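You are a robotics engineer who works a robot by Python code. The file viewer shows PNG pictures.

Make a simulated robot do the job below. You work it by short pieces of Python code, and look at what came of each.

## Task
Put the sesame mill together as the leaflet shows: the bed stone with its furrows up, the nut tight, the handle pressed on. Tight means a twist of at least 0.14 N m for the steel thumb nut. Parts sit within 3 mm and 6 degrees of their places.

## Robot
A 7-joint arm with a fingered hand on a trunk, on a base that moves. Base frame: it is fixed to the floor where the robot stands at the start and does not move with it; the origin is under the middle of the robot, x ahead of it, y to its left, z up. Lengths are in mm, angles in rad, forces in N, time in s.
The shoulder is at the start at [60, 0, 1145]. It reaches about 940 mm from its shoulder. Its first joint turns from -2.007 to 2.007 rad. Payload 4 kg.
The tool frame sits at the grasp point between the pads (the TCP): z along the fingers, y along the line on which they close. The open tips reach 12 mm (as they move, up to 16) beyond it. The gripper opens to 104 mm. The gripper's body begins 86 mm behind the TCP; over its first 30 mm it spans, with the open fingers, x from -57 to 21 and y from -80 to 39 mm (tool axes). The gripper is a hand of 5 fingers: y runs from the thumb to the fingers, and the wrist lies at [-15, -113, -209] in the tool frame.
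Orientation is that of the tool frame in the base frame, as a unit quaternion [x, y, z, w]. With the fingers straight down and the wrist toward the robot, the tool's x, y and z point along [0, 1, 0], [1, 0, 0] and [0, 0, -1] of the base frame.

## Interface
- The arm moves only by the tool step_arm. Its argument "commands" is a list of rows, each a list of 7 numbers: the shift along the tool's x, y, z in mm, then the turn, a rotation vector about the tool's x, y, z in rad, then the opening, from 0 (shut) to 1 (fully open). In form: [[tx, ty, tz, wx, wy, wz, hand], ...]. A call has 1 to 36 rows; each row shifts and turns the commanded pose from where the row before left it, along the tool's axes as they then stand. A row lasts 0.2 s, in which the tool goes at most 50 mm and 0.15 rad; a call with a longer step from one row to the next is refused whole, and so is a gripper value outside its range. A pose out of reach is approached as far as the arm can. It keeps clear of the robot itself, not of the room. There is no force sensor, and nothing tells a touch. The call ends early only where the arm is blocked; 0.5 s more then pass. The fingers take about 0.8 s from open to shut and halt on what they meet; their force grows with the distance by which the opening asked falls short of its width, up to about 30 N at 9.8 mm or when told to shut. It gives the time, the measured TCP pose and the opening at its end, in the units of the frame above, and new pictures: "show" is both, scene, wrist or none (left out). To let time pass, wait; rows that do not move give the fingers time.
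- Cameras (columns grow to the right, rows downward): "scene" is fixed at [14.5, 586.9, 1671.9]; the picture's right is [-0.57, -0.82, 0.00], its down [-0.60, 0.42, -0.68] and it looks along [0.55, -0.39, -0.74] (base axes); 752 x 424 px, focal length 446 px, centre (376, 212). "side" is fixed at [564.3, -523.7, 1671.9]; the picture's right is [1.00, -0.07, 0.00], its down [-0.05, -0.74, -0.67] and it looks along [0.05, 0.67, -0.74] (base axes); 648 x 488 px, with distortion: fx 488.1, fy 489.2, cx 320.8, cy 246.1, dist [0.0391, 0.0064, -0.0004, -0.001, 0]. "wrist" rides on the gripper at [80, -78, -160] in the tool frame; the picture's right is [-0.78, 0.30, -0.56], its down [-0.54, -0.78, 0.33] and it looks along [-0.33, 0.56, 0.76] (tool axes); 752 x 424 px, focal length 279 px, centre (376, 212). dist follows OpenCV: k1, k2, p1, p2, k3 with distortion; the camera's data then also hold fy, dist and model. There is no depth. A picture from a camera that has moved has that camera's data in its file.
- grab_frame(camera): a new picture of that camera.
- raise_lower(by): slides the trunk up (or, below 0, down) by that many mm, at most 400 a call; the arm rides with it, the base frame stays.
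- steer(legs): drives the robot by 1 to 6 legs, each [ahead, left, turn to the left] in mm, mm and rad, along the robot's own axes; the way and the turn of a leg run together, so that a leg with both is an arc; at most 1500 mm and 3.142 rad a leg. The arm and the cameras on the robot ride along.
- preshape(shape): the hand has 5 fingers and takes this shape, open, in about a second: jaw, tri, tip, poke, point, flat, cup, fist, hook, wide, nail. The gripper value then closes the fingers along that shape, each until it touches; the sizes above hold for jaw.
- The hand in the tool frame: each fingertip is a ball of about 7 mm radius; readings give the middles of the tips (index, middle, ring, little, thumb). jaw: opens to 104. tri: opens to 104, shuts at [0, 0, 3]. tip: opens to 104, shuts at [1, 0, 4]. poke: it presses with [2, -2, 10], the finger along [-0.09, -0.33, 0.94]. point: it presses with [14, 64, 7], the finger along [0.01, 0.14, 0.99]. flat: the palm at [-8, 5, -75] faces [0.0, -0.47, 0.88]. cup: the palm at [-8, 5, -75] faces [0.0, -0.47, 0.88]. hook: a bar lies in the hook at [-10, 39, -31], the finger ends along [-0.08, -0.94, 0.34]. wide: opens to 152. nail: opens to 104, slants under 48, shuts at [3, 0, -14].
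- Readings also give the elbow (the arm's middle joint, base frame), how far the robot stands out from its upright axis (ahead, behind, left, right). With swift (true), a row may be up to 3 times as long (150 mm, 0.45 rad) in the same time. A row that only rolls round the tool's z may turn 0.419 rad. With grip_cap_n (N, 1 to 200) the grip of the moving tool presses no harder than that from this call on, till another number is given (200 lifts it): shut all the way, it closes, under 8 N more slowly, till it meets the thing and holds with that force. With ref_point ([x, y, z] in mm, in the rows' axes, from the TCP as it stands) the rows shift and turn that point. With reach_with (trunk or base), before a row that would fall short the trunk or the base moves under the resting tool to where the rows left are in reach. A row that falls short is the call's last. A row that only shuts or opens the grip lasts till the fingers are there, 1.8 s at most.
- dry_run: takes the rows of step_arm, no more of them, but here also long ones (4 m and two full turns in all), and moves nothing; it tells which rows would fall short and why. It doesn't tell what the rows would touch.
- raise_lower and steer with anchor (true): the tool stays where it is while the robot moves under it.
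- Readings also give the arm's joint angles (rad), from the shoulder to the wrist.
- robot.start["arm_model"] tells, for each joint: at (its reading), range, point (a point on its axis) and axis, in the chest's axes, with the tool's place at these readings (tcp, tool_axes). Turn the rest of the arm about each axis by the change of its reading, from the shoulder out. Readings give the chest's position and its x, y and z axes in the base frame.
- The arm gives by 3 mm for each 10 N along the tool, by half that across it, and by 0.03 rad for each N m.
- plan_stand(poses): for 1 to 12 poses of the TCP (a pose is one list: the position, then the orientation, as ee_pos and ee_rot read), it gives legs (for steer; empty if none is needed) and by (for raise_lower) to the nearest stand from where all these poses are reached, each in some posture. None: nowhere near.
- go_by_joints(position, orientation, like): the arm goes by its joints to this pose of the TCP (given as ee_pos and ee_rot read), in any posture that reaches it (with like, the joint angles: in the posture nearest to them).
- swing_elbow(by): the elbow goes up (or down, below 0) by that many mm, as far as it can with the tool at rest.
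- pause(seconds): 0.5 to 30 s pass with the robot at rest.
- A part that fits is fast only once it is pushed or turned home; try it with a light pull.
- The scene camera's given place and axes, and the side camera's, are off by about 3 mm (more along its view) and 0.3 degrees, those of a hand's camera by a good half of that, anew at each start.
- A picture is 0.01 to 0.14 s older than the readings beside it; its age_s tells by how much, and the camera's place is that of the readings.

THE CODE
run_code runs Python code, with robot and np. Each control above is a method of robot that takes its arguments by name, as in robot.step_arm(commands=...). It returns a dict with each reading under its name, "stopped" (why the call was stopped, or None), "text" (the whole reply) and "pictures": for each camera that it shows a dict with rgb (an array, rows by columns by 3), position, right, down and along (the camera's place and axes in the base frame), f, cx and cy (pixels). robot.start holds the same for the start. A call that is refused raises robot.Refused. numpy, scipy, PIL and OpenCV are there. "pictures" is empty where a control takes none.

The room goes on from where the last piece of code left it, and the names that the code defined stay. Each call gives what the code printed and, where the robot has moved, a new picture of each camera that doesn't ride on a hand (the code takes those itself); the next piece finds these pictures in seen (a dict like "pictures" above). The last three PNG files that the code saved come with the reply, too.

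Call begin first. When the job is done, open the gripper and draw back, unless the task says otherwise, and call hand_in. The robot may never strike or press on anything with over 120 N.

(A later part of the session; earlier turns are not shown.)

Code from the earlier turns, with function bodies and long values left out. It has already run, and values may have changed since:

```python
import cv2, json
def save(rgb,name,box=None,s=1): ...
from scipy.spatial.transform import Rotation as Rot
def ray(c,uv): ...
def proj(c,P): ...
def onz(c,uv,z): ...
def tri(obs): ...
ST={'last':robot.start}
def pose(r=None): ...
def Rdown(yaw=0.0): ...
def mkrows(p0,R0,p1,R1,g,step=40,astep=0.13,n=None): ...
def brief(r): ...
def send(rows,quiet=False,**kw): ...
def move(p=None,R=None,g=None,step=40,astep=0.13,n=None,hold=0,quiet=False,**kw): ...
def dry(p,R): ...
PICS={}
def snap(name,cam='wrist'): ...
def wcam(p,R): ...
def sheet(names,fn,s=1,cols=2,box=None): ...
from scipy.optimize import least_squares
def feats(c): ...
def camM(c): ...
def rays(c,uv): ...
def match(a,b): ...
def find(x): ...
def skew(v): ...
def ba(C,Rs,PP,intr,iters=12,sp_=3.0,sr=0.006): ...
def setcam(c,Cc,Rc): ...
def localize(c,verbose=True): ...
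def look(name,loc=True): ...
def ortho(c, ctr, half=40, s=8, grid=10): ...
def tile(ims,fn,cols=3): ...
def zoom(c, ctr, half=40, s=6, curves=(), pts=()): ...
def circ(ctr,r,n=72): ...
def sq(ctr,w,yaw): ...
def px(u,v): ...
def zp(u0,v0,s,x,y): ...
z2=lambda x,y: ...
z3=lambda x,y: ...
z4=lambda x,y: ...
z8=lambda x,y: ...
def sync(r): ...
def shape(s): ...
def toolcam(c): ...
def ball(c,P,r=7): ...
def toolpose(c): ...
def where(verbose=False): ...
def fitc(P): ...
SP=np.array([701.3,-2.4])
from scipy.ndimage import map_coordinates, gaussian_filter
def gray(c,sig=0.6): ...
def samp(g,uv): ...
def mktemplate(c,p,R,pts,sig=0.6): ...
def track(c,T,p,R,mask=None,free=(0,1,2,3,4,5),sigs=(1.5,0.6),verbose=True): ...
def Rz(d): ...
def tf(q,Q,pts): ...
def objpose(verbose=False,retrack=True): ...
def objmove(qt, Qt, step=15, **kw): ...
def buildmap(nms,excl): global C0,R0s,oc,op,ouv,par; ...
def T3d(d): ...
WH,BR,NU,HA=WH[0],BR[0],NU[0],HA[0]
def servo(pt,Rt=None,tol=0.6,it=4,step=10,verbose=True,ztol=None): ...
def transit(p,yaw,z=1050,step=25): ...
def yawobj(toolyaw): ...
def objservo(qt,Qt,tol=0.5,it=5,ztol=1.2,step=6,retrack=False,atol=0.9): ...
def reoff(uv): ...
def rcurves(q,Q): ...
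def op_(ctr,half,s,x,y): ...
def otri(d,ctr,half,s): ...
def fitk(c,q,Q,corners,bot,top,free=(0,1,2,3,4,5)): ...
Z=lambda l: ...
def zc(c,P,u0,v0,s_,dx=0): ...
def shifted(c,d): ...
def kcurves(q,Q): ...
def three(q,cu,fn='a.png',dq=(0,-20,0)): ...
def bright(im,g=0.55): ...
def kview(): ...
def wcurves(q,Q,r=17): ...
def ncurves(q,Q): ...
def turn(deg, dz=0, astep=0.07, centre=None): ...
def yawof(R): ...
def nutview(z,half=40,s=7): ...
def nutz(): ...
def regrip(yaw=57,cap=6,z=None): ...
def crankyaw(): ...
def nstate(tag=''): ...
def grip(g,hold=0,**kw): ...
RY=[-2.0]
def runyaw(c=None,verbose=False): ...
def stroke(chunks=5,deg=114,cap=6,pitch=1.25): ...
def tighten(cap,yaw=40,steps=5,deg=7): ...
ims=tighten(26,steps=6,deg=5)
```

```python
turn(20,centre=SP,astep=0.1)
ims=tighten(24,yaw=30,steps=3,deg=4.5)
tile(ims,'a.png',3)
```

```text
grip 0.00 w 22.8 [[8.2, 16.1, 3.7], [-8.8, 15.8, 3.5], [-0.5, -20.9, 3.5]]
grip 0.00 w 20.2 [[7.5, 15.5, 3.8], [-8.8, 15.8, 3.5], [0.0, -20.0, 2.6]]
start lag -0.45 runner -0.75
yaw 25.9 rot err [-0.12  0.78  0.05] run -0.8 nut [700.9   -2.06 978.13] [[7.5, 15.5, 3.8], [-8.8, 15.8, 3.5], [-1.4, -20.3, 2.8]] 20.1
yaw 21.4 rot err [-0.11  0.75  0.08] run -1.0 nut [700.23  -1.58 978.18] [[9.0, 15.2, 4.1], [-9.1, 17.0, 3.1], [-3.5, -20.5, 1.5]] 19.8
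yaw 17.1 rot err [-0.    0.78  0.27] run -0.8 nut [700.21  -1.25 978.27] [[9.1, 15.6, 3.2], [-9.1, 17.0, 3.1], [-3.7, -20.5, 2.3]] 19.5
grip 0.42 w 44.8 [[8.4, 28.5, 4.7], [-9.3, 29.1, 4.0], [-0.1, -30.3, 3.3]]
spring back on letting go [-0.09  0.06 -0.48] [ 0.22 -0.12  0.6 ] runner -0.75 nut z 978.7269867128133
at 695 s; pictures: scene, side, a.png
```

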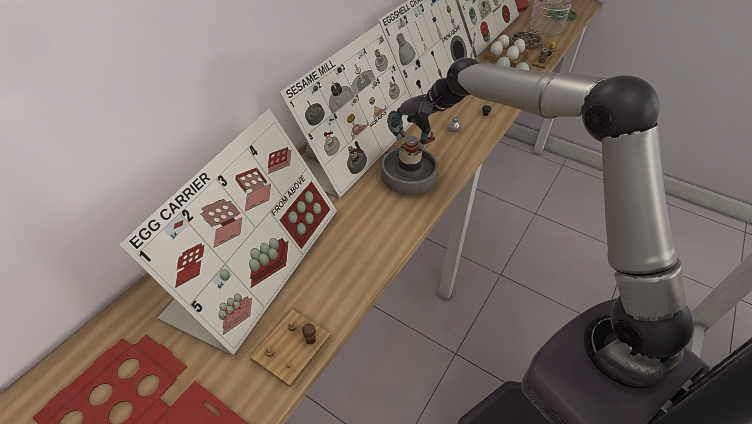

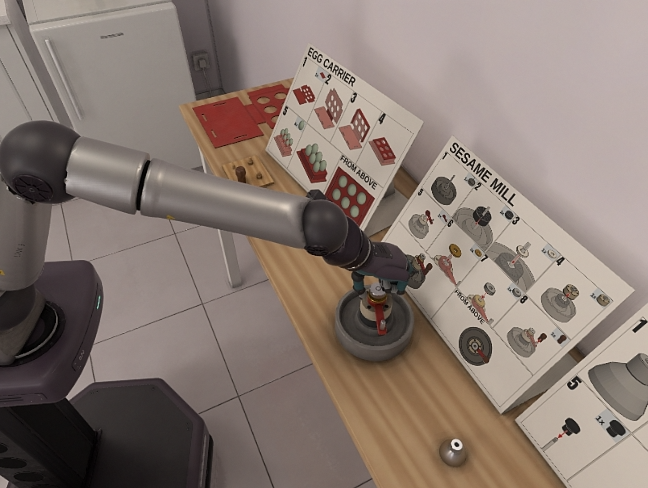

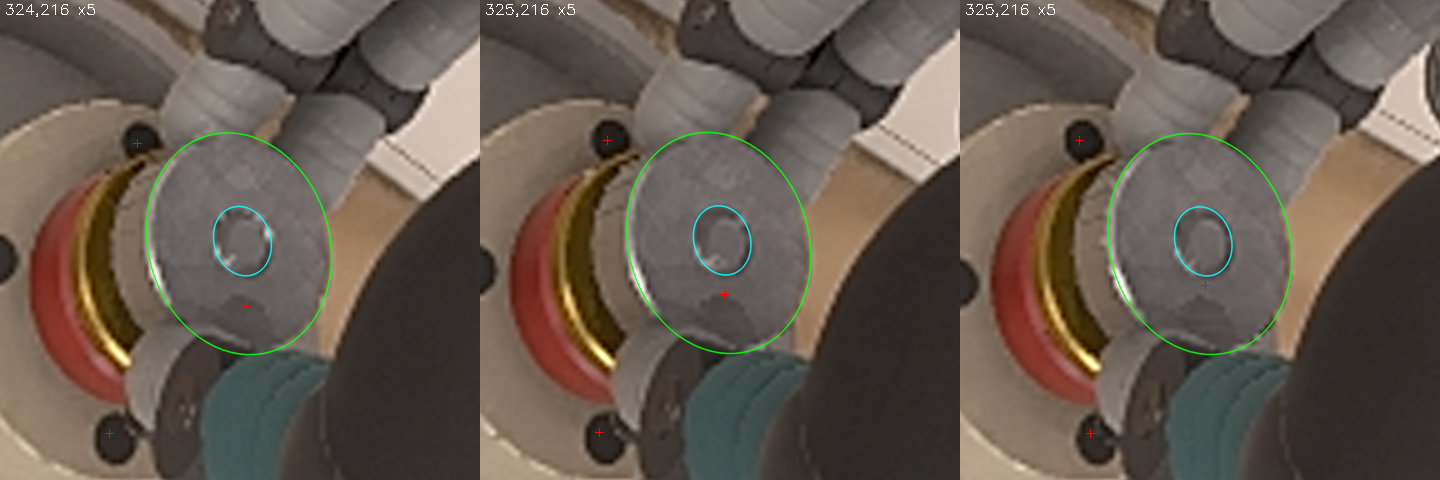

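```python
move(ST['p']+[0,0,65],step=10)
move([700,-130,1030],Rdown(45),step=15); look('P1')
move([690,-130,1030],Rdown(-20),step=15); look('P2')
move([660,-75,1030],Rdown(5),step=15); look('P3')
PIN=tf(np.array([*SP,957.5]),Rz(-92),[66,0,17.3]);print(PIN)
tile([zoom(PICS[n],PIN,25,12,[circ(PIN,3)]) for n in ['P1','P2','P3']],'a.png')
```

```text
t 697.2 pos [ 703.8   -0.9 1039.2] err [-12.03   5.76   4.69] rot err(deg) [-0.14  0.7  -0.24] w 44.8 stopped None
t 699.6 pos [ 685.6 -124.1 1037.4] err [-14.4   5.9   7.4] rot err(deg) [-0.34  0.39 -0.28] w 44.8 stopped None
loc n 324 med px 0.23 shift [-0.84 -0.33 -0.08] rot [ 0.11 -0.05  0.12]
t 701.9 pos [ 676.4 -123.9 1038.1] err [-13.6   6.1   8.1] rot err(deg) [-0.55  0.59 -0.52] w 44.8 stopped None
loc n 351 med px 0.20 shift [-1.35  1.   -0.39] rot [-0.01  0.12 -0.08]
t 703.4 pos [ 646.5  -68.1 1039. ] err [-13.5   6.9   9. ] rot err(deg) [-0.59  0.54 -0.22] w 44.8 stopped None
loc n 517 med px 0.19 shift [-0.91  0.08 -0.39] rot [0.02 0.08 0.13]
[699.   -68.36 974.8 ]
at 703 s; pictures: scene, side, a.png
```

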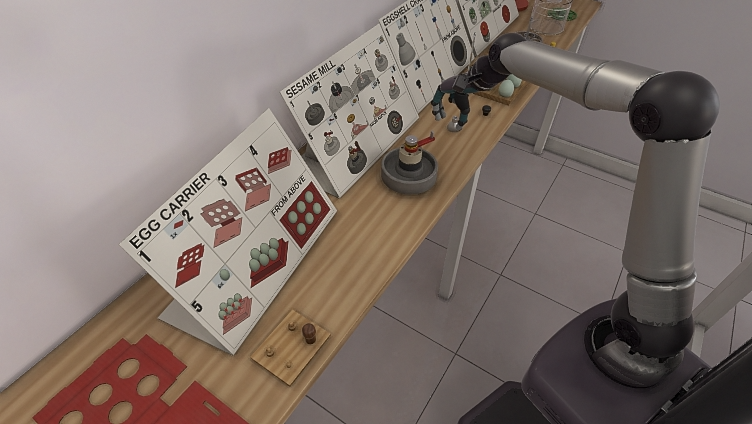

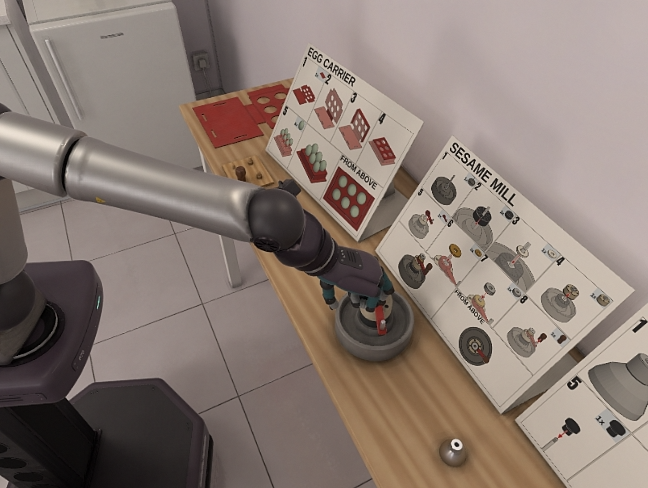

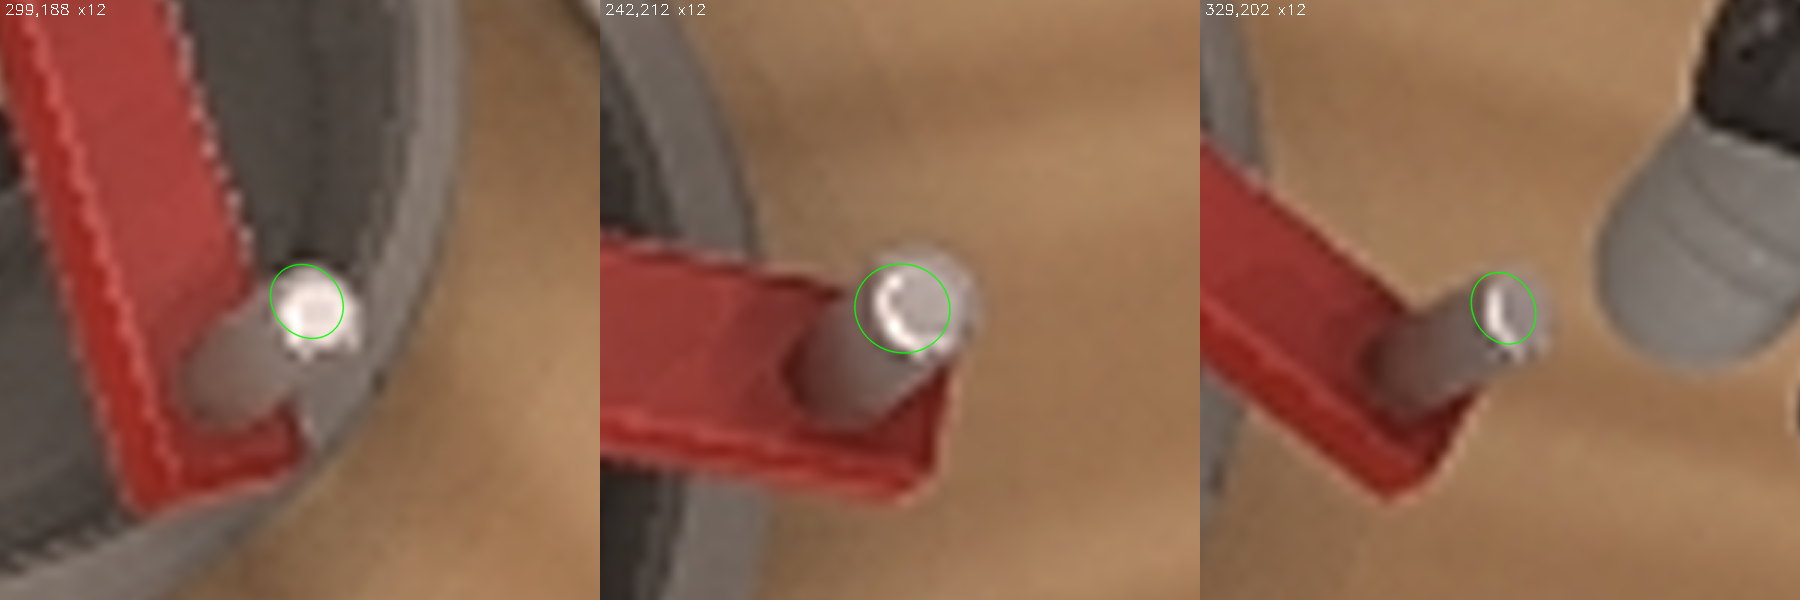

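```python
P1,P2,P3=[PICS[n] for n in['P1','P2','P3']]
PIN,e=tri([(P1,zp(299,188,12,319,310)),(P2,zp(242,212,12,919-600,300)),(P3,zp(329,202,12,1518-1200,310))]);print(PIN,e)
print(tri([(P1,zp(299,188,12,225,382)),(P2,zp(242,212,12,840-600,378)),(P3,zp(329,202,12,1412-1200,372))]))
def resync():
    ST['p'],ST['R']=where()
resync()
transit([HA[0]+30,HA[1]-60],45)
resync()
move([HA[0]+50,HA[1]-110,950],Rdown(75),step=15);look('H1')
move([HA[0]+10,HA[1]-30,960],Rdown(10),step=15);look('H2')
move([HA[0]-40,HA[1]+10,950],Rdown(30),step=15);look('H3')
def hcurves(q,Q): return [tf(q,Q,circ([0,0,0],10.5)),tf(q,Q,circ([0,0,25],10.5)),tf(q,Q,circ([0,0,30],13)),tf(q,Q,circ([0,0,41],13)),tf(q,Q,circ([0,0,45],9))]
hq=np.array([HA[0],HA[1],859.])
tile([bright(zoom(PICS[n],hq+[0,0,22],40,8,hcurves(hq,Rz(0))),.7) for n in ['H1','H2','H3']],'a.png')
```

```text
[699.57 -69.35 975.09] [0.02 0.12 0.14]
(array([698.8 , -69.24, 957.7 ]), array([0.37, 0.61, 0.26]))
t 710.2 pos [ 460.4  392.3 1050.3] err [ 1.54 -2.04  0.3 ] rot err(deg) [-0.12  0.3  -0.03] w 44.8 stopped None
t 712.4 pos [478.4 345.9 949.6] err [-0.46  1.56 -0.4 ] rot err(deg) [-0.13 -0.1  -0.06] w 44.8 stopped None
loc n 167 med px 0.16 shift [-0.6   0.82  1.17] rot [0.11 0.09 0.07]
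t 714.8 pos [441.3 425.1 958.7] err [ 2.44  0.76 -1.3 ] rot err(deg) [ 0.44 -0.37 -0.02] w 44.8 stopped None
loc n 162 med px 0.28 shift [-0.91 -0.23 -0.83] rot [ 0.05  0.09 -0.05]
t 716.4 pos [390.4 464.8 949.7] err [ 1.54  0.46 -0.3 ] rot err(deg) [-0.06 -0.1  -0.  ] w 44.8 stopped None
loc n 173 med px 0.21 shift [0.61 0.29 1.38] rot [ 0.04  0.02 -0.02]
at 716 s; pictures: scene, side, a.png
```

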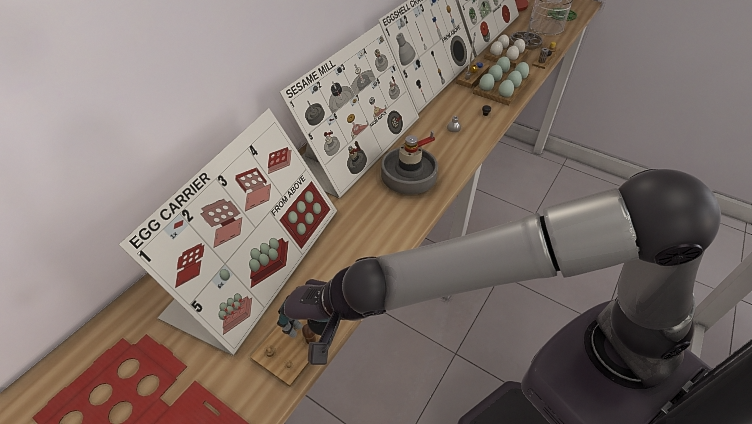

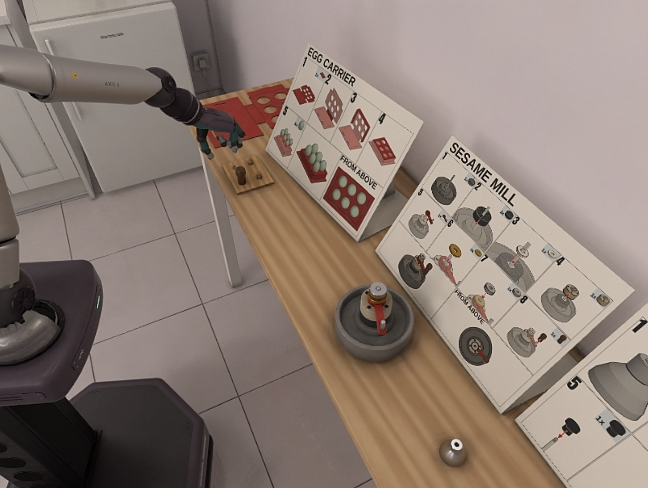

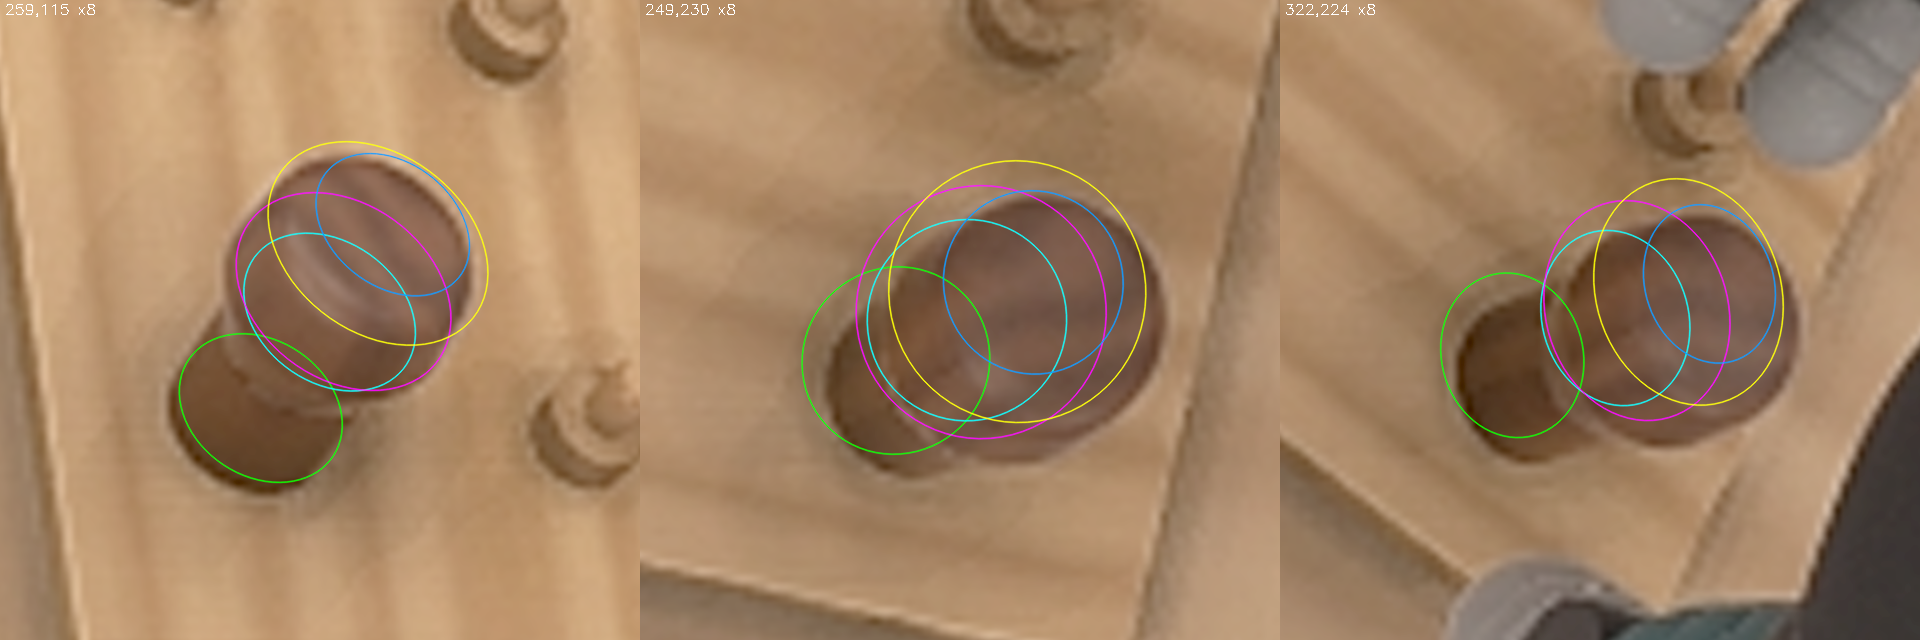

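```python
def sil(c,ctr,half=34,s=6,thr=None):
    u,v=proj(c,ctr)[0];u0,v0=int(round(u))-half,int(round(v))-half
    im=zoom(c,ctr,half,s).astype(float)
    g=im[...,1]-0.5*im[...,2]   # the dark wood has little green
    thr=thr or 0.5*(np.median(g[half*s-20:half*s+20,half*s-20:half*s+20])+np.median(g))
    m=(g<thr).astype(np.uint8);m=cv2.morphologyEx(m,cv2.MORPH_OPEN,np.ones((9,9)))
    n,lab=cv2.connectedComponents(m);m=(lab==lab[half*s,half*s]).astype(np.uint8)
    cn=max(cv2.findContours(m,cv2.RETR_EXTERNAL,cv2.CHAIN_APPROX_NONE)[0],key=len)[::8,0]
    return np.array([zp(u0,v0,s,x,y) for x,y in cn])
HS={n:sil(PICS[n],np.array([428,451,882.])) for n in ['H1','H2','H3']}
HS.update({n:sil(PICS[n],np.array([429,454,882.])) for n in ['T1','T7','T5']})
def prof(x): return np.array([[0,x[0]],[x[1],x[2]],[x[3],x[4]],[x[5],x[6]],[x[7]-1.5,x[8]+1.8],[x[7],x[8]]])
def silres(c,uv,q,Q,pr):
    d=Q.inv().apply(rays(c,uv));o=Q.inv().apply(c['position']-q)
    zs=np.concatenate([np.linspace(pr[i,0],pr[i+1,0],8) for i in range(len(pr)-1)]);r=np.concatenate([np.linspace(pr[i,1],pr[i+1,1],8) for i in range(len(pr)-1)])
    t=(zs[None]-o[2])/d[:,2:];X=o[0]+t*d[:,:1];Y=o[1]+t*d[:,1:2]
    return (np.hypot(X,Y)-r).min(1)
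x0=np.array([10.3,22,10.8,30,13,37,13,44,7])
def f(x):
    return np.concatenate([silres(PICS[n],uv,np.array([*(x[9:11] if n[0]=='H' else x[11:13]),859.]),Rz(0),prof(x)) for n,uv in HS.items()]+[(x[:9]-x0)*0.3])
s_=least_squares(f,np.r_[x0,428,451,429,454],loss='soft_l1',f_scale=.3);print(s_.x,np.median(abs(s_.fun)));PR=prof(s_.x);HQ=np.array([*s_.x[9:11],859.])
def hcurves(q,Q): return [tf(q,Q,circ([0,0,z],r)) for z,r in PR[[0,1,2,3,5]]]
tile([bright(zoom(PICS[n],HQ+[0,0,22],36,8,hcurves(HQ,Rz(0))),.7) for n in ['H1','H2','H3']],'a.png')
```

```text
[ 10.37  23.47  10.63  31.04  12.85  43.04  12.18  44.01   6.64 427.88 450.98 429.07 453.61] 0.30765566096256425
at 716 s; pictures: a.png
```

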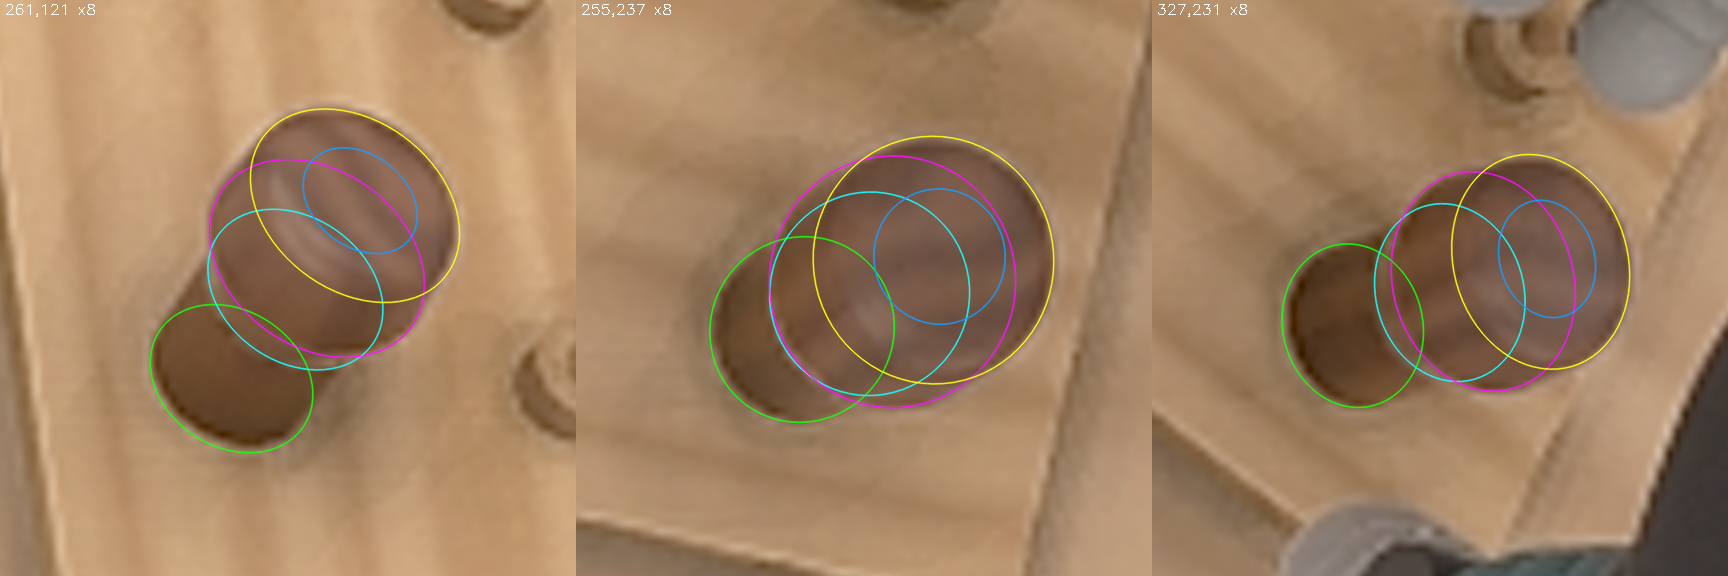

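View /workdir/runs/start0/a.png

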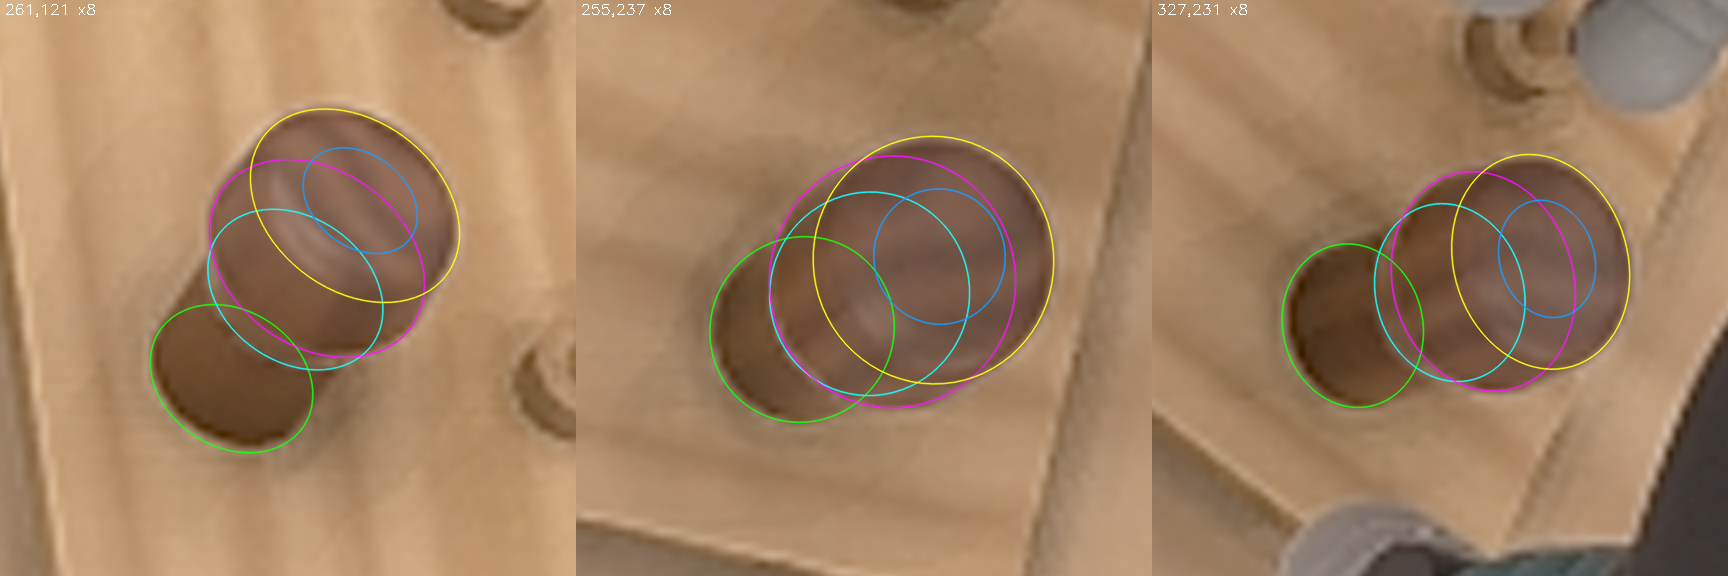

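```python
grip(0.42,grip_cap_n=12)
move([HQ[0],HQ[1],950],Rdown(40),step=15)
servo([HQ[0]+0.8,HQ[1]+0.7,930],Rdown(40),tol=0.8)
move(ST['p']+[0,0,-31],step=6)
p,R=servo([HQ[0]+0.8,HQ[1]+0.7,898.5],Rdown(40),tol=0.7,ztol=0.8)
c=ST['c'];PICS['HG0']=c;a=bright(zoom(c,HQ+[0,0,25],45,7,hcurves(HQ,Rz(0))),.7)
grip(0.0,hold=2,grip_cap_n=12);p,R=where(True);c=ST['c'];PICS['HG1']=c;b=bright(zoom(c,HQ+[0,0,25],45,7,hcurves(HQ,Rz(0))),.7)
H={'off':R.inv().apply(HQ-p),'Ro':R.inv(),'T':None};print(H['off'])
move(ST['p']+[0,0,30],step=4); q,Q,p,R=objpose(); print(ST['last']['fingertips'])
d=bright(zoom(ST['c'],q+[0,0,25],45,7,hcurves(q,Q)),.7)
tile([a,b,d],'a.png')
```

```text
grip 0.42 w 44.8 [[8.4, 28.5, 4.7], [-9.3, 29.1, 4.0], [-0.1, -30.3, 3.3]]
t 717.7 pos [427.5 453.9 949.6] err [-0.38  2.92 -0.4 ] rot err(deg) [-0.25 -0.26  0.05] w 44.8 stopped None
 servo [428.44 453.32 949.54] e [  0.25  -1.64 -19.54] [ 0.14  0.13 -0.06]
 servo [429.77 451.07 930.  ] e [-1.09  0.61  0.  ] [0.16 0.08 0.04]
 servo [429.01 452.22 929.41] e [-0.33 -0.54  0.59] [0.07 0.2  0.03]
t 721.0 pos [427.6 452.5 899.9] err [0.34 2.68 0.43] rot err(deg) [-0.15 -0.31  0.05] w 44.8 stopped None
 servo [427.7  452.99 899.27] e [ 0.98 -1.31 -0.77] [0.05 0.25 0.01]
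 servo [428.51 451.46 898.54] e [ 0.17  0.22 -0.04] [0.11 0.15 0.06]
grip 0.00 w 17.4 [[9.5, 15.0, 3.9], [-8.7, 13.7, 4.2], [1.0, -18.5, 3.7]]
loc n 141 med px 0.31 shift [ 1.1  -0.06 -0.51] rot [ 0.08 -0.01 -0.07]
[ 0.42 -1.23 39.85]
t 726.0 pos [428.6 450.2 927.5] err [ 0.55  1.43 -1.35] rot err(deg) [-0.15 -0.31  0.05] w 19.4 stopped None
[[9.5, 15.0, 3.9], [-8.3, 13.0, 4.5], [-25.0, -5.0, -64.6], [-37.2, -5.6, -71.0], [-0.4, -19.2, 2.4]]
at 726 s; pictures: scene, side, a.png
```

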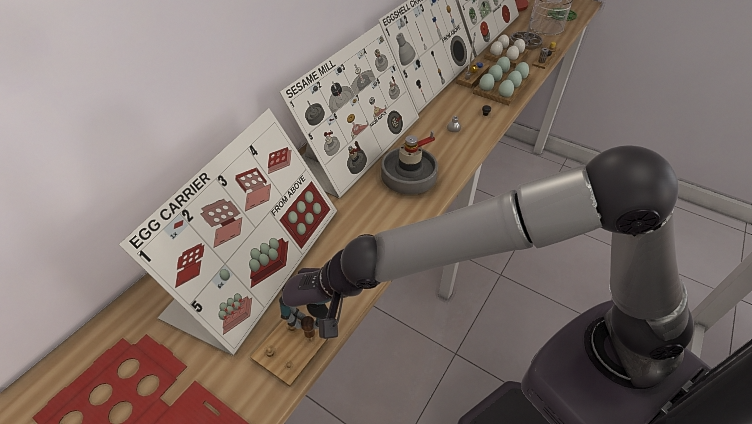

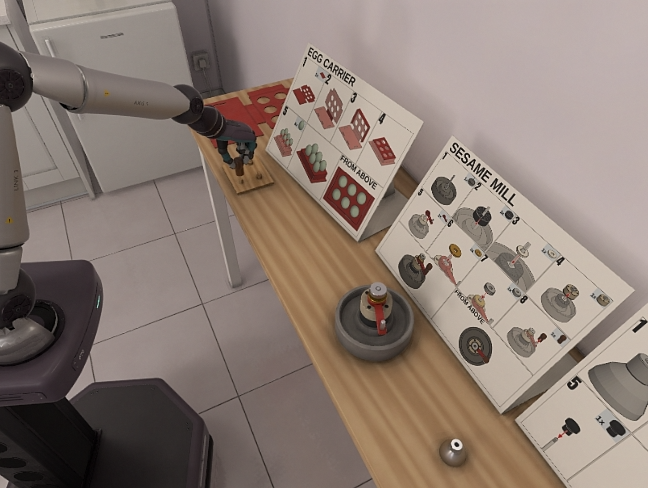

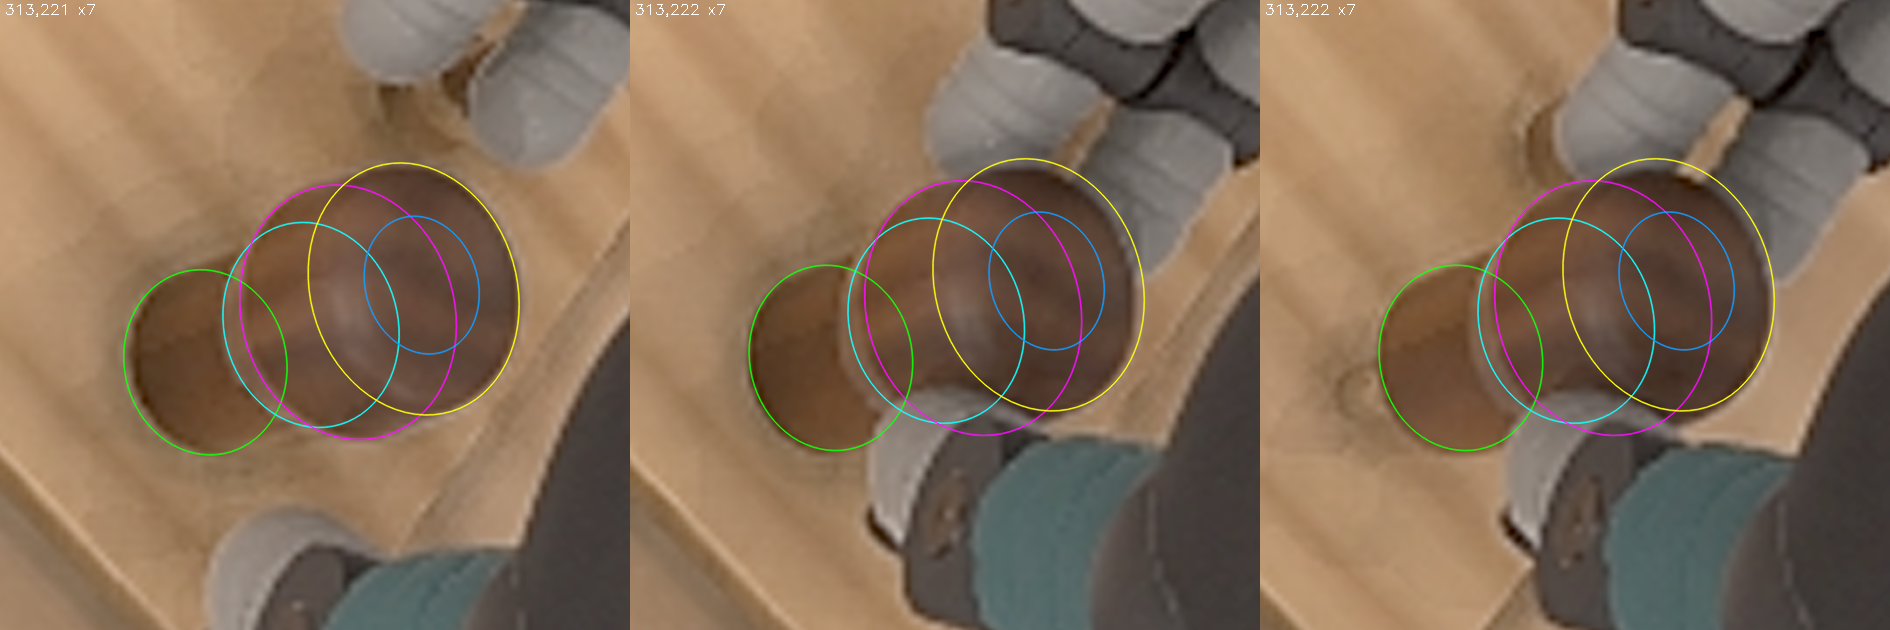

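```python
def edgefit(c,q,Q,pr,fixz=True,verbose=True):
    rgb=gaussian_filter(c['rgb'].astype(float),(.5,.5,0))
    for it in range(3):
        # the model's outline
        zs=np.concatenate([np.linspace(pr[i,0],pr[i+1,0],8) for i in range(len(pr)-1)]);rs=np.concatenate([np.linspace(pr[i,1],pr[i+1,1],8) for i in range(len(pr)-1)])
        u0,v0=proj(c,tf(q,Q,[0,0,22]))[0].round()-50;m=np.zeros((800,800),np.uint8)
        for z,r in zip(zs,rs): cv2.fillPoly(m,[np.round((proj(c,tf(q,Q,circ([0,0,z],r)))-[u0,v0])*8).astype(np.int32)],1)
        cn=max(cv2.findContours(m,cv2.RETR_EXTERNAL,cv2.CHAIN_APPROX_NONE)[0],key=len)[:,0]/8+[u0,v0]
        t=np.roll(cn,-6,0)-np.roll(cn,6,0);nr=np.c_[t[:,1],-t[:,0]];nr/=np.linalg.norm(nr,axis=1)[:,None]
        pts=[];a=np.arange(-2.5,2.51,.125)
        for P,n in zip(cn[::8],nr[::8]):
            if P[1]>275 and 343<P[0]<378: continue
            L=P+a[:,None]*n;v=np.stack([samp(rgb[...,k],L) for k in range(3)],1);g=np.linalg.norm(v[4:]-v[:-4],axis=1);k=np.argmax(g)
            if g[k]>5 and 0<k<len(g)-1: pts.append(L[k+2])
        pts=np.array(pts)
        def full(x): return q+[x[0],x[1],0],Rot.from_rotvec([x[2]*.03,x[3]*.03,0])*Q
        s=least_squares(lambda x:silres(c,pts,*full(x[:4]),pr)-x[4],np.zeros(5),loss='soft_l1',f_scale=.2)
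        q,Q=full(s.x)
    if verbose: print('edgefit',q,'tilt',np.degrees(Q.apply([0,0,1])[:2]),'n',len(pts),'res %.2f'%np.median(abs(s.fun)),'grow %.2f'%s.x[4])
    return q,Q
q0,Q0=edgefit(PICS['HG0'],HQ,Rz(0),PR)
edgefit(PICS['HG1'],HQ,Rz(0),PR)
edgefit(ST['c'],q,Q,PR)
transit([PIN[0]-60,PIN[1]-60],0,z=1075)
q,Q,p,R=objpose();q1,Q1=edgefit(ST['c'],q,Q,PR);print(q,np.degrees(Q.apply([0,0,1])[:2]),ST['last']['fingertips'])
tile([bright(zoom(ST['c'],q+[0,0,25],45,8,hcurves(q1,Q1)),.7)],'a.png')
```

```text
edgefit [428.54 450.93 859.  ] tilt [-0.71  0.11] n 107 res 0.11 grow -0.11
edgefit [427.37 450.61 859.  ] tilt [-1.13  0.29] n 106 res 0.09 grow -0.08
edgefit [426.7  450.49 888.28] tilt [-0.29 -0.14] n 108 res 0.09 grow -0.06
t 735.4 pos [ 641.5 -127.4 1074.2] err [ 1.93  1.95 -0.8 ] rot err(deg) [-0.08  0.08  0.16] w 17.8 stopped None
edgefit [ 638.64 -126.98 1034.18] tilt [-0.94  0.07] n 106 res 0.09 grow -0.00
[ 639.15 -127.03 1034.18] [ 0.21 -0.26] [[8.9, 14.0, 4.2], [-8.3, 13.0, 4.5], [-25.0, -5.0, -64.6], [-37.2, -5.6, -71.0], [0.1, -19.8, 3.4]]
at 735 s; pictures: scene, side, a.png
```

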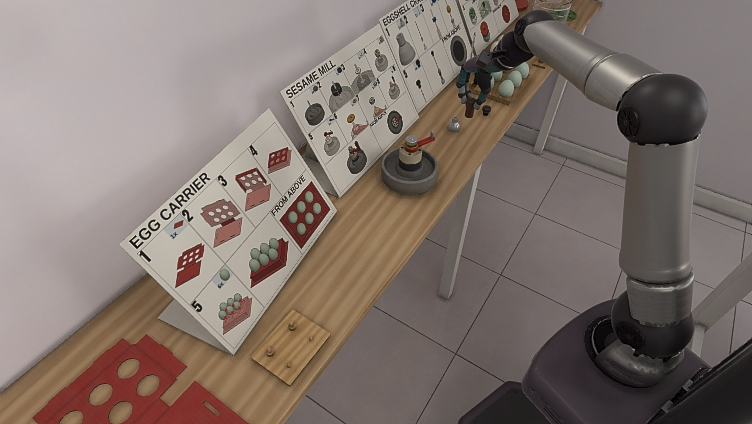

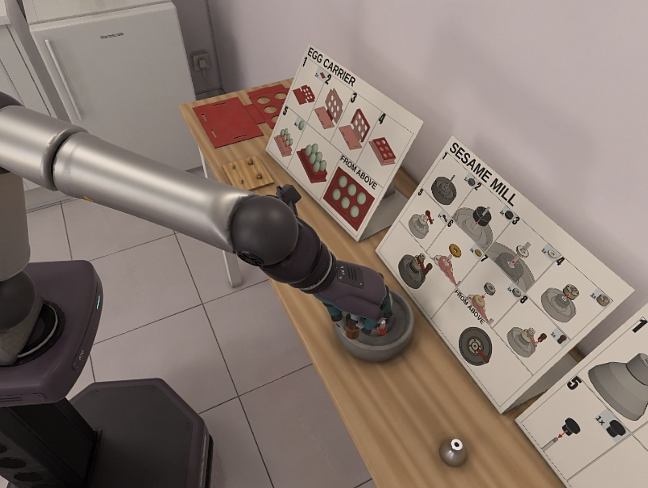

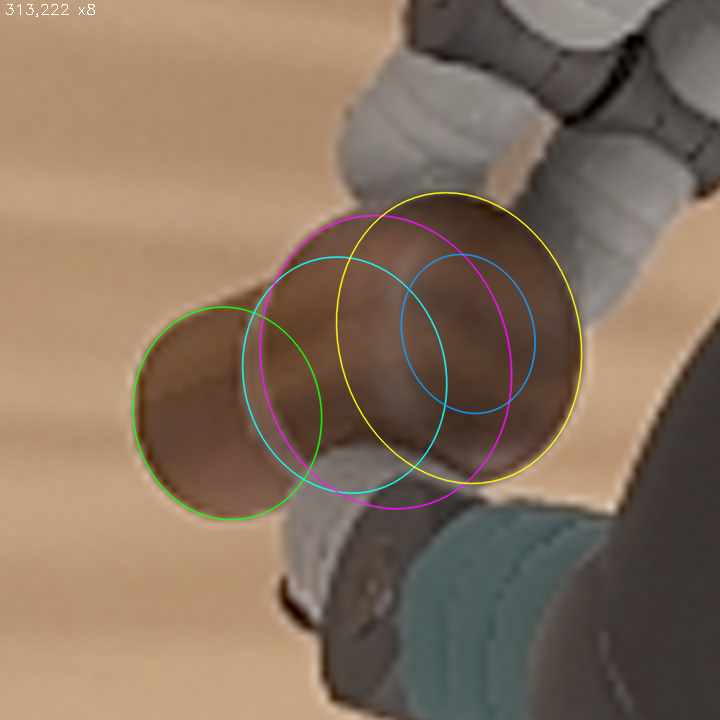

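```python
p,R=toolpose(ST['c']);q1=q1+[-0.2,0.2,0];Qh=Rot.from_rotvec(np.radians([0.2,-0.6,0]))*Rz(Q.as_euler('ZYX',degrees=True)[0])
H['off']=R.inv().apply(q1-p);H['Ro']=R.inv()*Qh
PN=np.array([699.4,-69.3]);QH=yawobj(0)
objmove([*PN,1030],QH,step=12);where();objmove([*PN,990],QH,step=8)
q,Q=objservo([*PN,979.5],QH,tol=0.45,it=6,atol=0.6)
p,R=toolpose(ST['c']);base=ST['p']-p;print('base',base)
def hview(q,Q): return bright(zoom(ST['c'],q+[0,0,15],45,6,[hcurves(q,Q)[i] for i in(0,3)]+[circ([*PN,955],3.8)]),.7)
ims=[hview(q,Q)]
for k in range(9):
    move(ST['p']+np.r_[0.3*(PN-q[:2]),-2.5],quiet=True);q,Q,p,R=objpose();d=ST['p']-p-base;print(q,d);edgefit(ST['c'],q,Q,PR)
    ims.append(hview(q,Q))
    if d[2]<-2.0: break
tile([ims[0]]+ims[-2:],'a.png',3)
```

```text
t 737.4 pos [ 702.3  -70.9 1069.5] err [ 1.35  0.85 -1.3 ] rot err(deg) [ 0.12 -0.52  0.35] w 17.8 stopped None
t 739.0 pos [ 701.3  -68.2 1031.9] err [0.23 2.81 0.63] rot err(deg) [ 0.2  -0.17  0.01] w 17.8 stopped None
 obj [698.44 -67.88 990.37] e [  0.96  -1.42 -10.87] [ 0.01 -0.22  0.35]
 obj [698.76 -69.06 979.97] e [ 0.64 -0.24 -0.47] [ 0.04 -0.24  0.33]
 obj [699.23 -69.27 979.84] e [ 0.17 -0.03 -0.34] [ 0.04 -0.25  0.35]
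base [ 0.65 -2.77  0.39]
[699.57 -69.18 977.31] [-0.24 -0.06  0.03]
edgefit [699.75 -68.95 977.31] tilt [-0.48  0.51] n 102 res 0.13 grow 0.02
[699.3  -68.88 975.78] [-0.03 -0.43 -0.94]
edgefit [699.63 -68.16 975.78] tilt [-0.84  0.31] n 98 res 0.12 grow -0.01
[699.86 -69.35 973.78] [-0.57 -0.1  -1.44]
edgefit [699.84 -68.75 973.78] tilt [-0.32  0.42] n 101 res 0.17 grow -0.01
[700.01 -69.81 969.98] [-0.88  0.38 -0.14]
edgefit [699.64 -68.9  969.98] tilt [ 0.4  -0.25] n 98 res 0.16 grow -0.02
[700.84 -69.39 967.17] [-1.9   0.11  0.17]
edgefit [700.34 -68.66 967.17] tilt [ 0.61 -0.  ] n 95 res 0.16 grow -0.05
[700.05 -69.63 964.28] [-1.54  0.38  0.56]
edgefit [698.59 -67.55 964.28] tilt [ 2.46 -2.3 ] n 103 res 0.18 grow -0.12
[700.01 -69.71 962.25] [-1.66  0.56  0.09]
edgefit [699.43 -68.61 962.25] tilt [ 0.6  -0.51] n 100 res 0.15 grow 0.02
[700.13 -69.64 959.5 ] [-1.95  0.62  0.34]
edgefit [699.82 -69.45 959.5 ] tilt [0.29 0.3 ] n 95 res 0.12 grow -0.03
[699.6  -69.28 956.59] [-1.67  0.36  0.75]
edgefit [699.99 -70.04 956.59] tilt [-0.61  1.29] n 103 res 0.13 grow 0.01
at 746 s; pictures: scene, side, a.png
```

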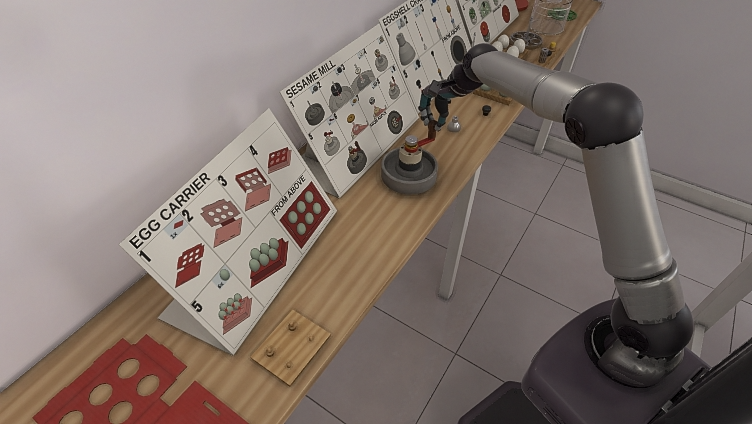

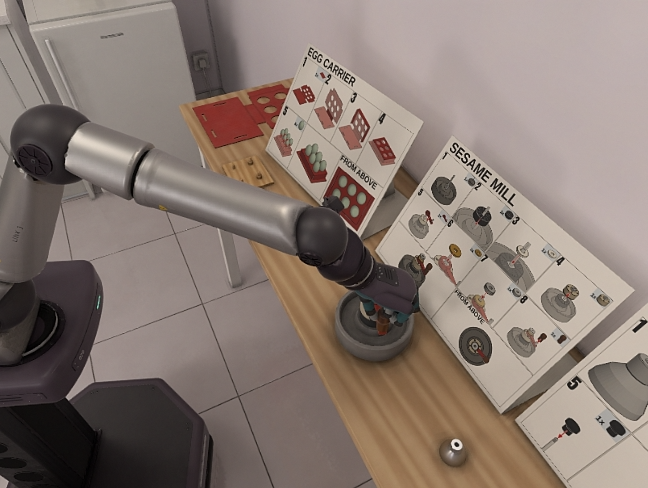

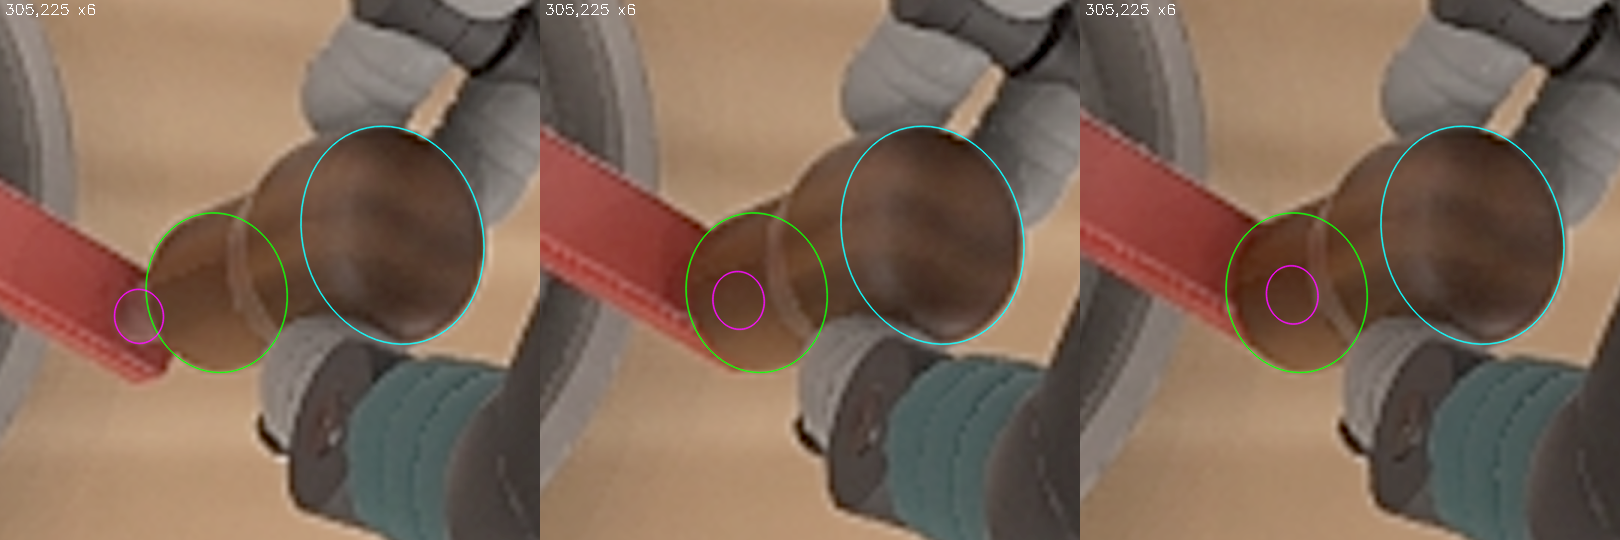

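```python
grip(0,hold=2,grip_cap_n=25)
q,Q,p,R=objpose();print(q,ST['p']-p-base)
ims=[]
for k in range(6):
    move(ST['p']+[0,0,-1.8],hold=1,quiet=True);q,Q,p,R=objpose();d=ST['p']-p-base;print(q,d,np.array(ST['last']['fingertips'])[[0,1,4]].tolist());q1,Q1=edgefit(ST['c'],q,Q,PR)
    ims.append(hview(q,Q))
    if d[2]<-5.5 or np.hypot(*(q[:2]-PN))>3: break
tile(ims,'a.png',3)
```

```text
grip 0.00 w 14.4 [[10.1, 13.0, 3.6], [-6.9, 13.5, 4.1], [0.4, -17.8, 2.4]]
[699.81 -69.08 956.26] [-1.83  0.12  1.08]
[699.08 -69.57 955.51] [-1.06  0.68  0.02] [[10.7, 13.9, 4.8], [-6.9, 13.5, 4.1], [0.4, -17.8, 2.4]]
edgefit [698.75 -68.09 955.51] tilt [ 0.29 -0.19] n 107 res 0.11 grow -0.06
[698.62 -70.19 954.51] [-0.61  1.28 -0.77] [[10.7, 13.9, 4.8], [-8.8, 12.4, 4.1], [0.4, -17.8, 2.4]]
edgefit [698.57 -68.42 954.51] tilt [ 0.6  -0.97] n 106 res 0.11 grow -0.08
[698.74 -72.36 954.92] [-0.6   3.32 -2.99] [[9.9, 16.2, 5.2], [-11.9, 7.4, 2.1], [1.9, -14.7, 2.7]]
edgefit [699.86 -68.23 954.92] tilt [ 0.72 -2.73] n 81 res 0.23 grow 0.22
at 749 s; pictures: scene, side, a.png
```

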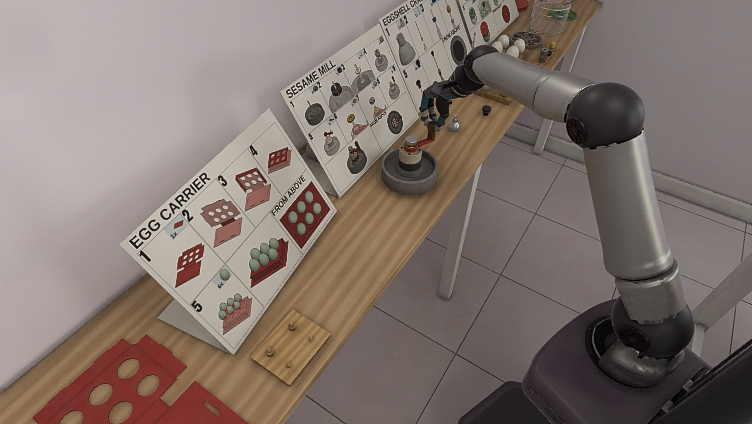

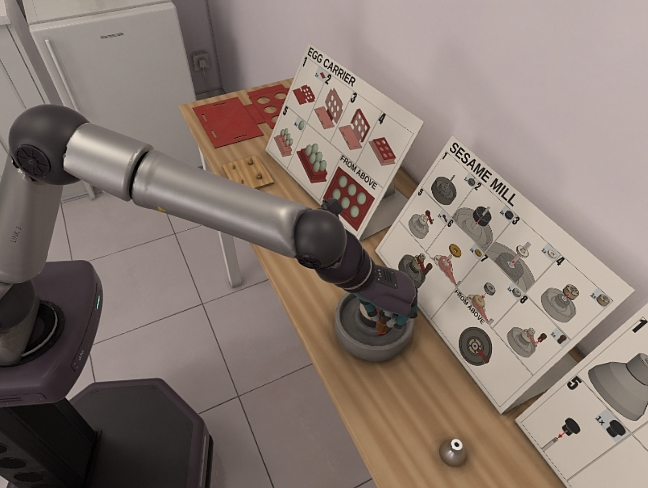

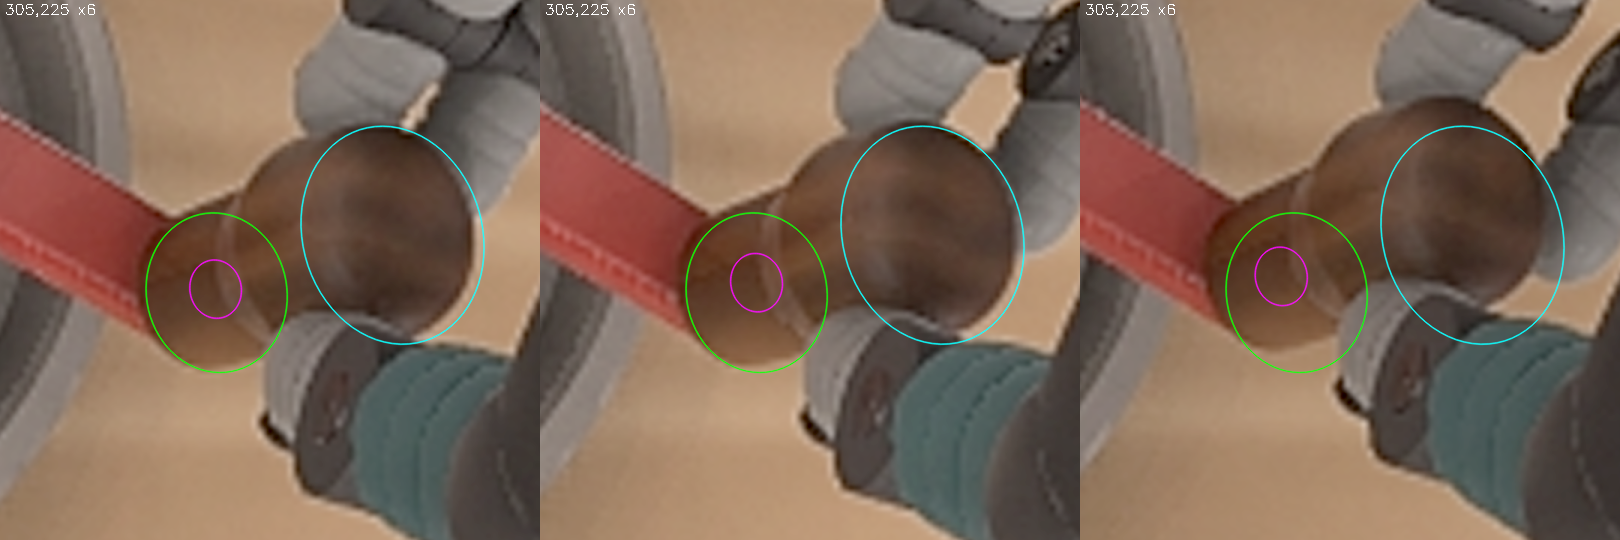

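```python
move(ST['p']+[0,0,2.5],quiet=True)
grip(0.45,hold=2,grip_cap_n=10)
move(ST['p']+[0,0,60],step=10)
resync()
move([710,-140,1055],Rdown(45),step=15); look('Q1')
move([690,-130,1050],Rdown(-20),step=15); look('Q2')
move([640,-85,1045],Rdown(5),step=15); look('Q3')
def fit3(nms,q,Q):
    # the same handle in several pictures: z is searched so that the views agree
    out=[]
    for z in np.arange(q[2]-3,q[2]+3.1,1.5):
        r=[edgefit(PICS[n],np.array([q[0],q[1],z]),Q,PR,verbose=False) for n in nms]
        mid=np.array([tf(a,A,[0,0,22])[:2] for a,A in r]);out.append((z,mid.mean(0).round(2).tolist(),round(float(mid.std(0).sum()),2)))
    print(out)
fit3(['Q1','Q2','Q3'],np.array([*PN,955.]),Rz(0))
hq=np.array([*PN,955.])
tile([bright(zoom(PICS[n],hq+[0,0,20],45,7,[hcurves(hq,Rz(0))[i] for i in (0,3)]+[kcurves(np.array([*SP,957.8]),Rz(-91.7))[3]]),.7) for n in ['Q1','Q2','Q3']],'a.png')
```

```text
grip 0.45 w 47.6 [[9.0, 31.3, 4.5], [-8.6, 29.9, 2.7], [-0.1, -31.9, 2.9]]
t 753.0 pos [ 701.9  -69.3 1054.6] err [ 0.72  2.96 -0.05] rot err(deg) [ 0.28 -0.42 -0.15] w 47.6 stopped None
t 755.0 pos [ 708.3 -139.7 1056.7] err [-1.7  0.3  1.7] rot err(deg) [0.   0.   0.08] w 47.6 stopped None
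loc n 323 med px 0.24 shift [-1.3  -0.05  0.02] rot [ 0.06 -0.01  0.1 ]
t 757.3 pos [ 690.1 -131.8 1050.9] err [ 0.1 -1.8  0.9] rot err(deg) [-0.15 -0.38  0.05] w 47.6 stopped None
loc n 351 med px 0.25 shift [-1.17 -0.22 -0.54] rot [-0.04  0.14 -0.  ]
t 758.8 pos [ 638.7  -85.1 1045.6] err [-1.3 -0.1  0.6] rot err(deg) [-0.56 -0.11  0.11] w 47.6 stopped None
loc n 510 med px 0.20 shift [-1.16 -0.14  0.41] rot [-0.03  0.03 -0.01]
[(np.float64(952.0), [701.41, -68.88], 0.99), (np.float64(953.5), [700.82, -68.76], 0.35), (np.float64(955.0), [700.16, -68.67], 0.38), (np.float64(956.5), [699.44, -68.61], 0.99), (np.float64(958.0), [698.77, -68.56], 1.59)]
at 759 s; pictures: scene, side, a.png
```

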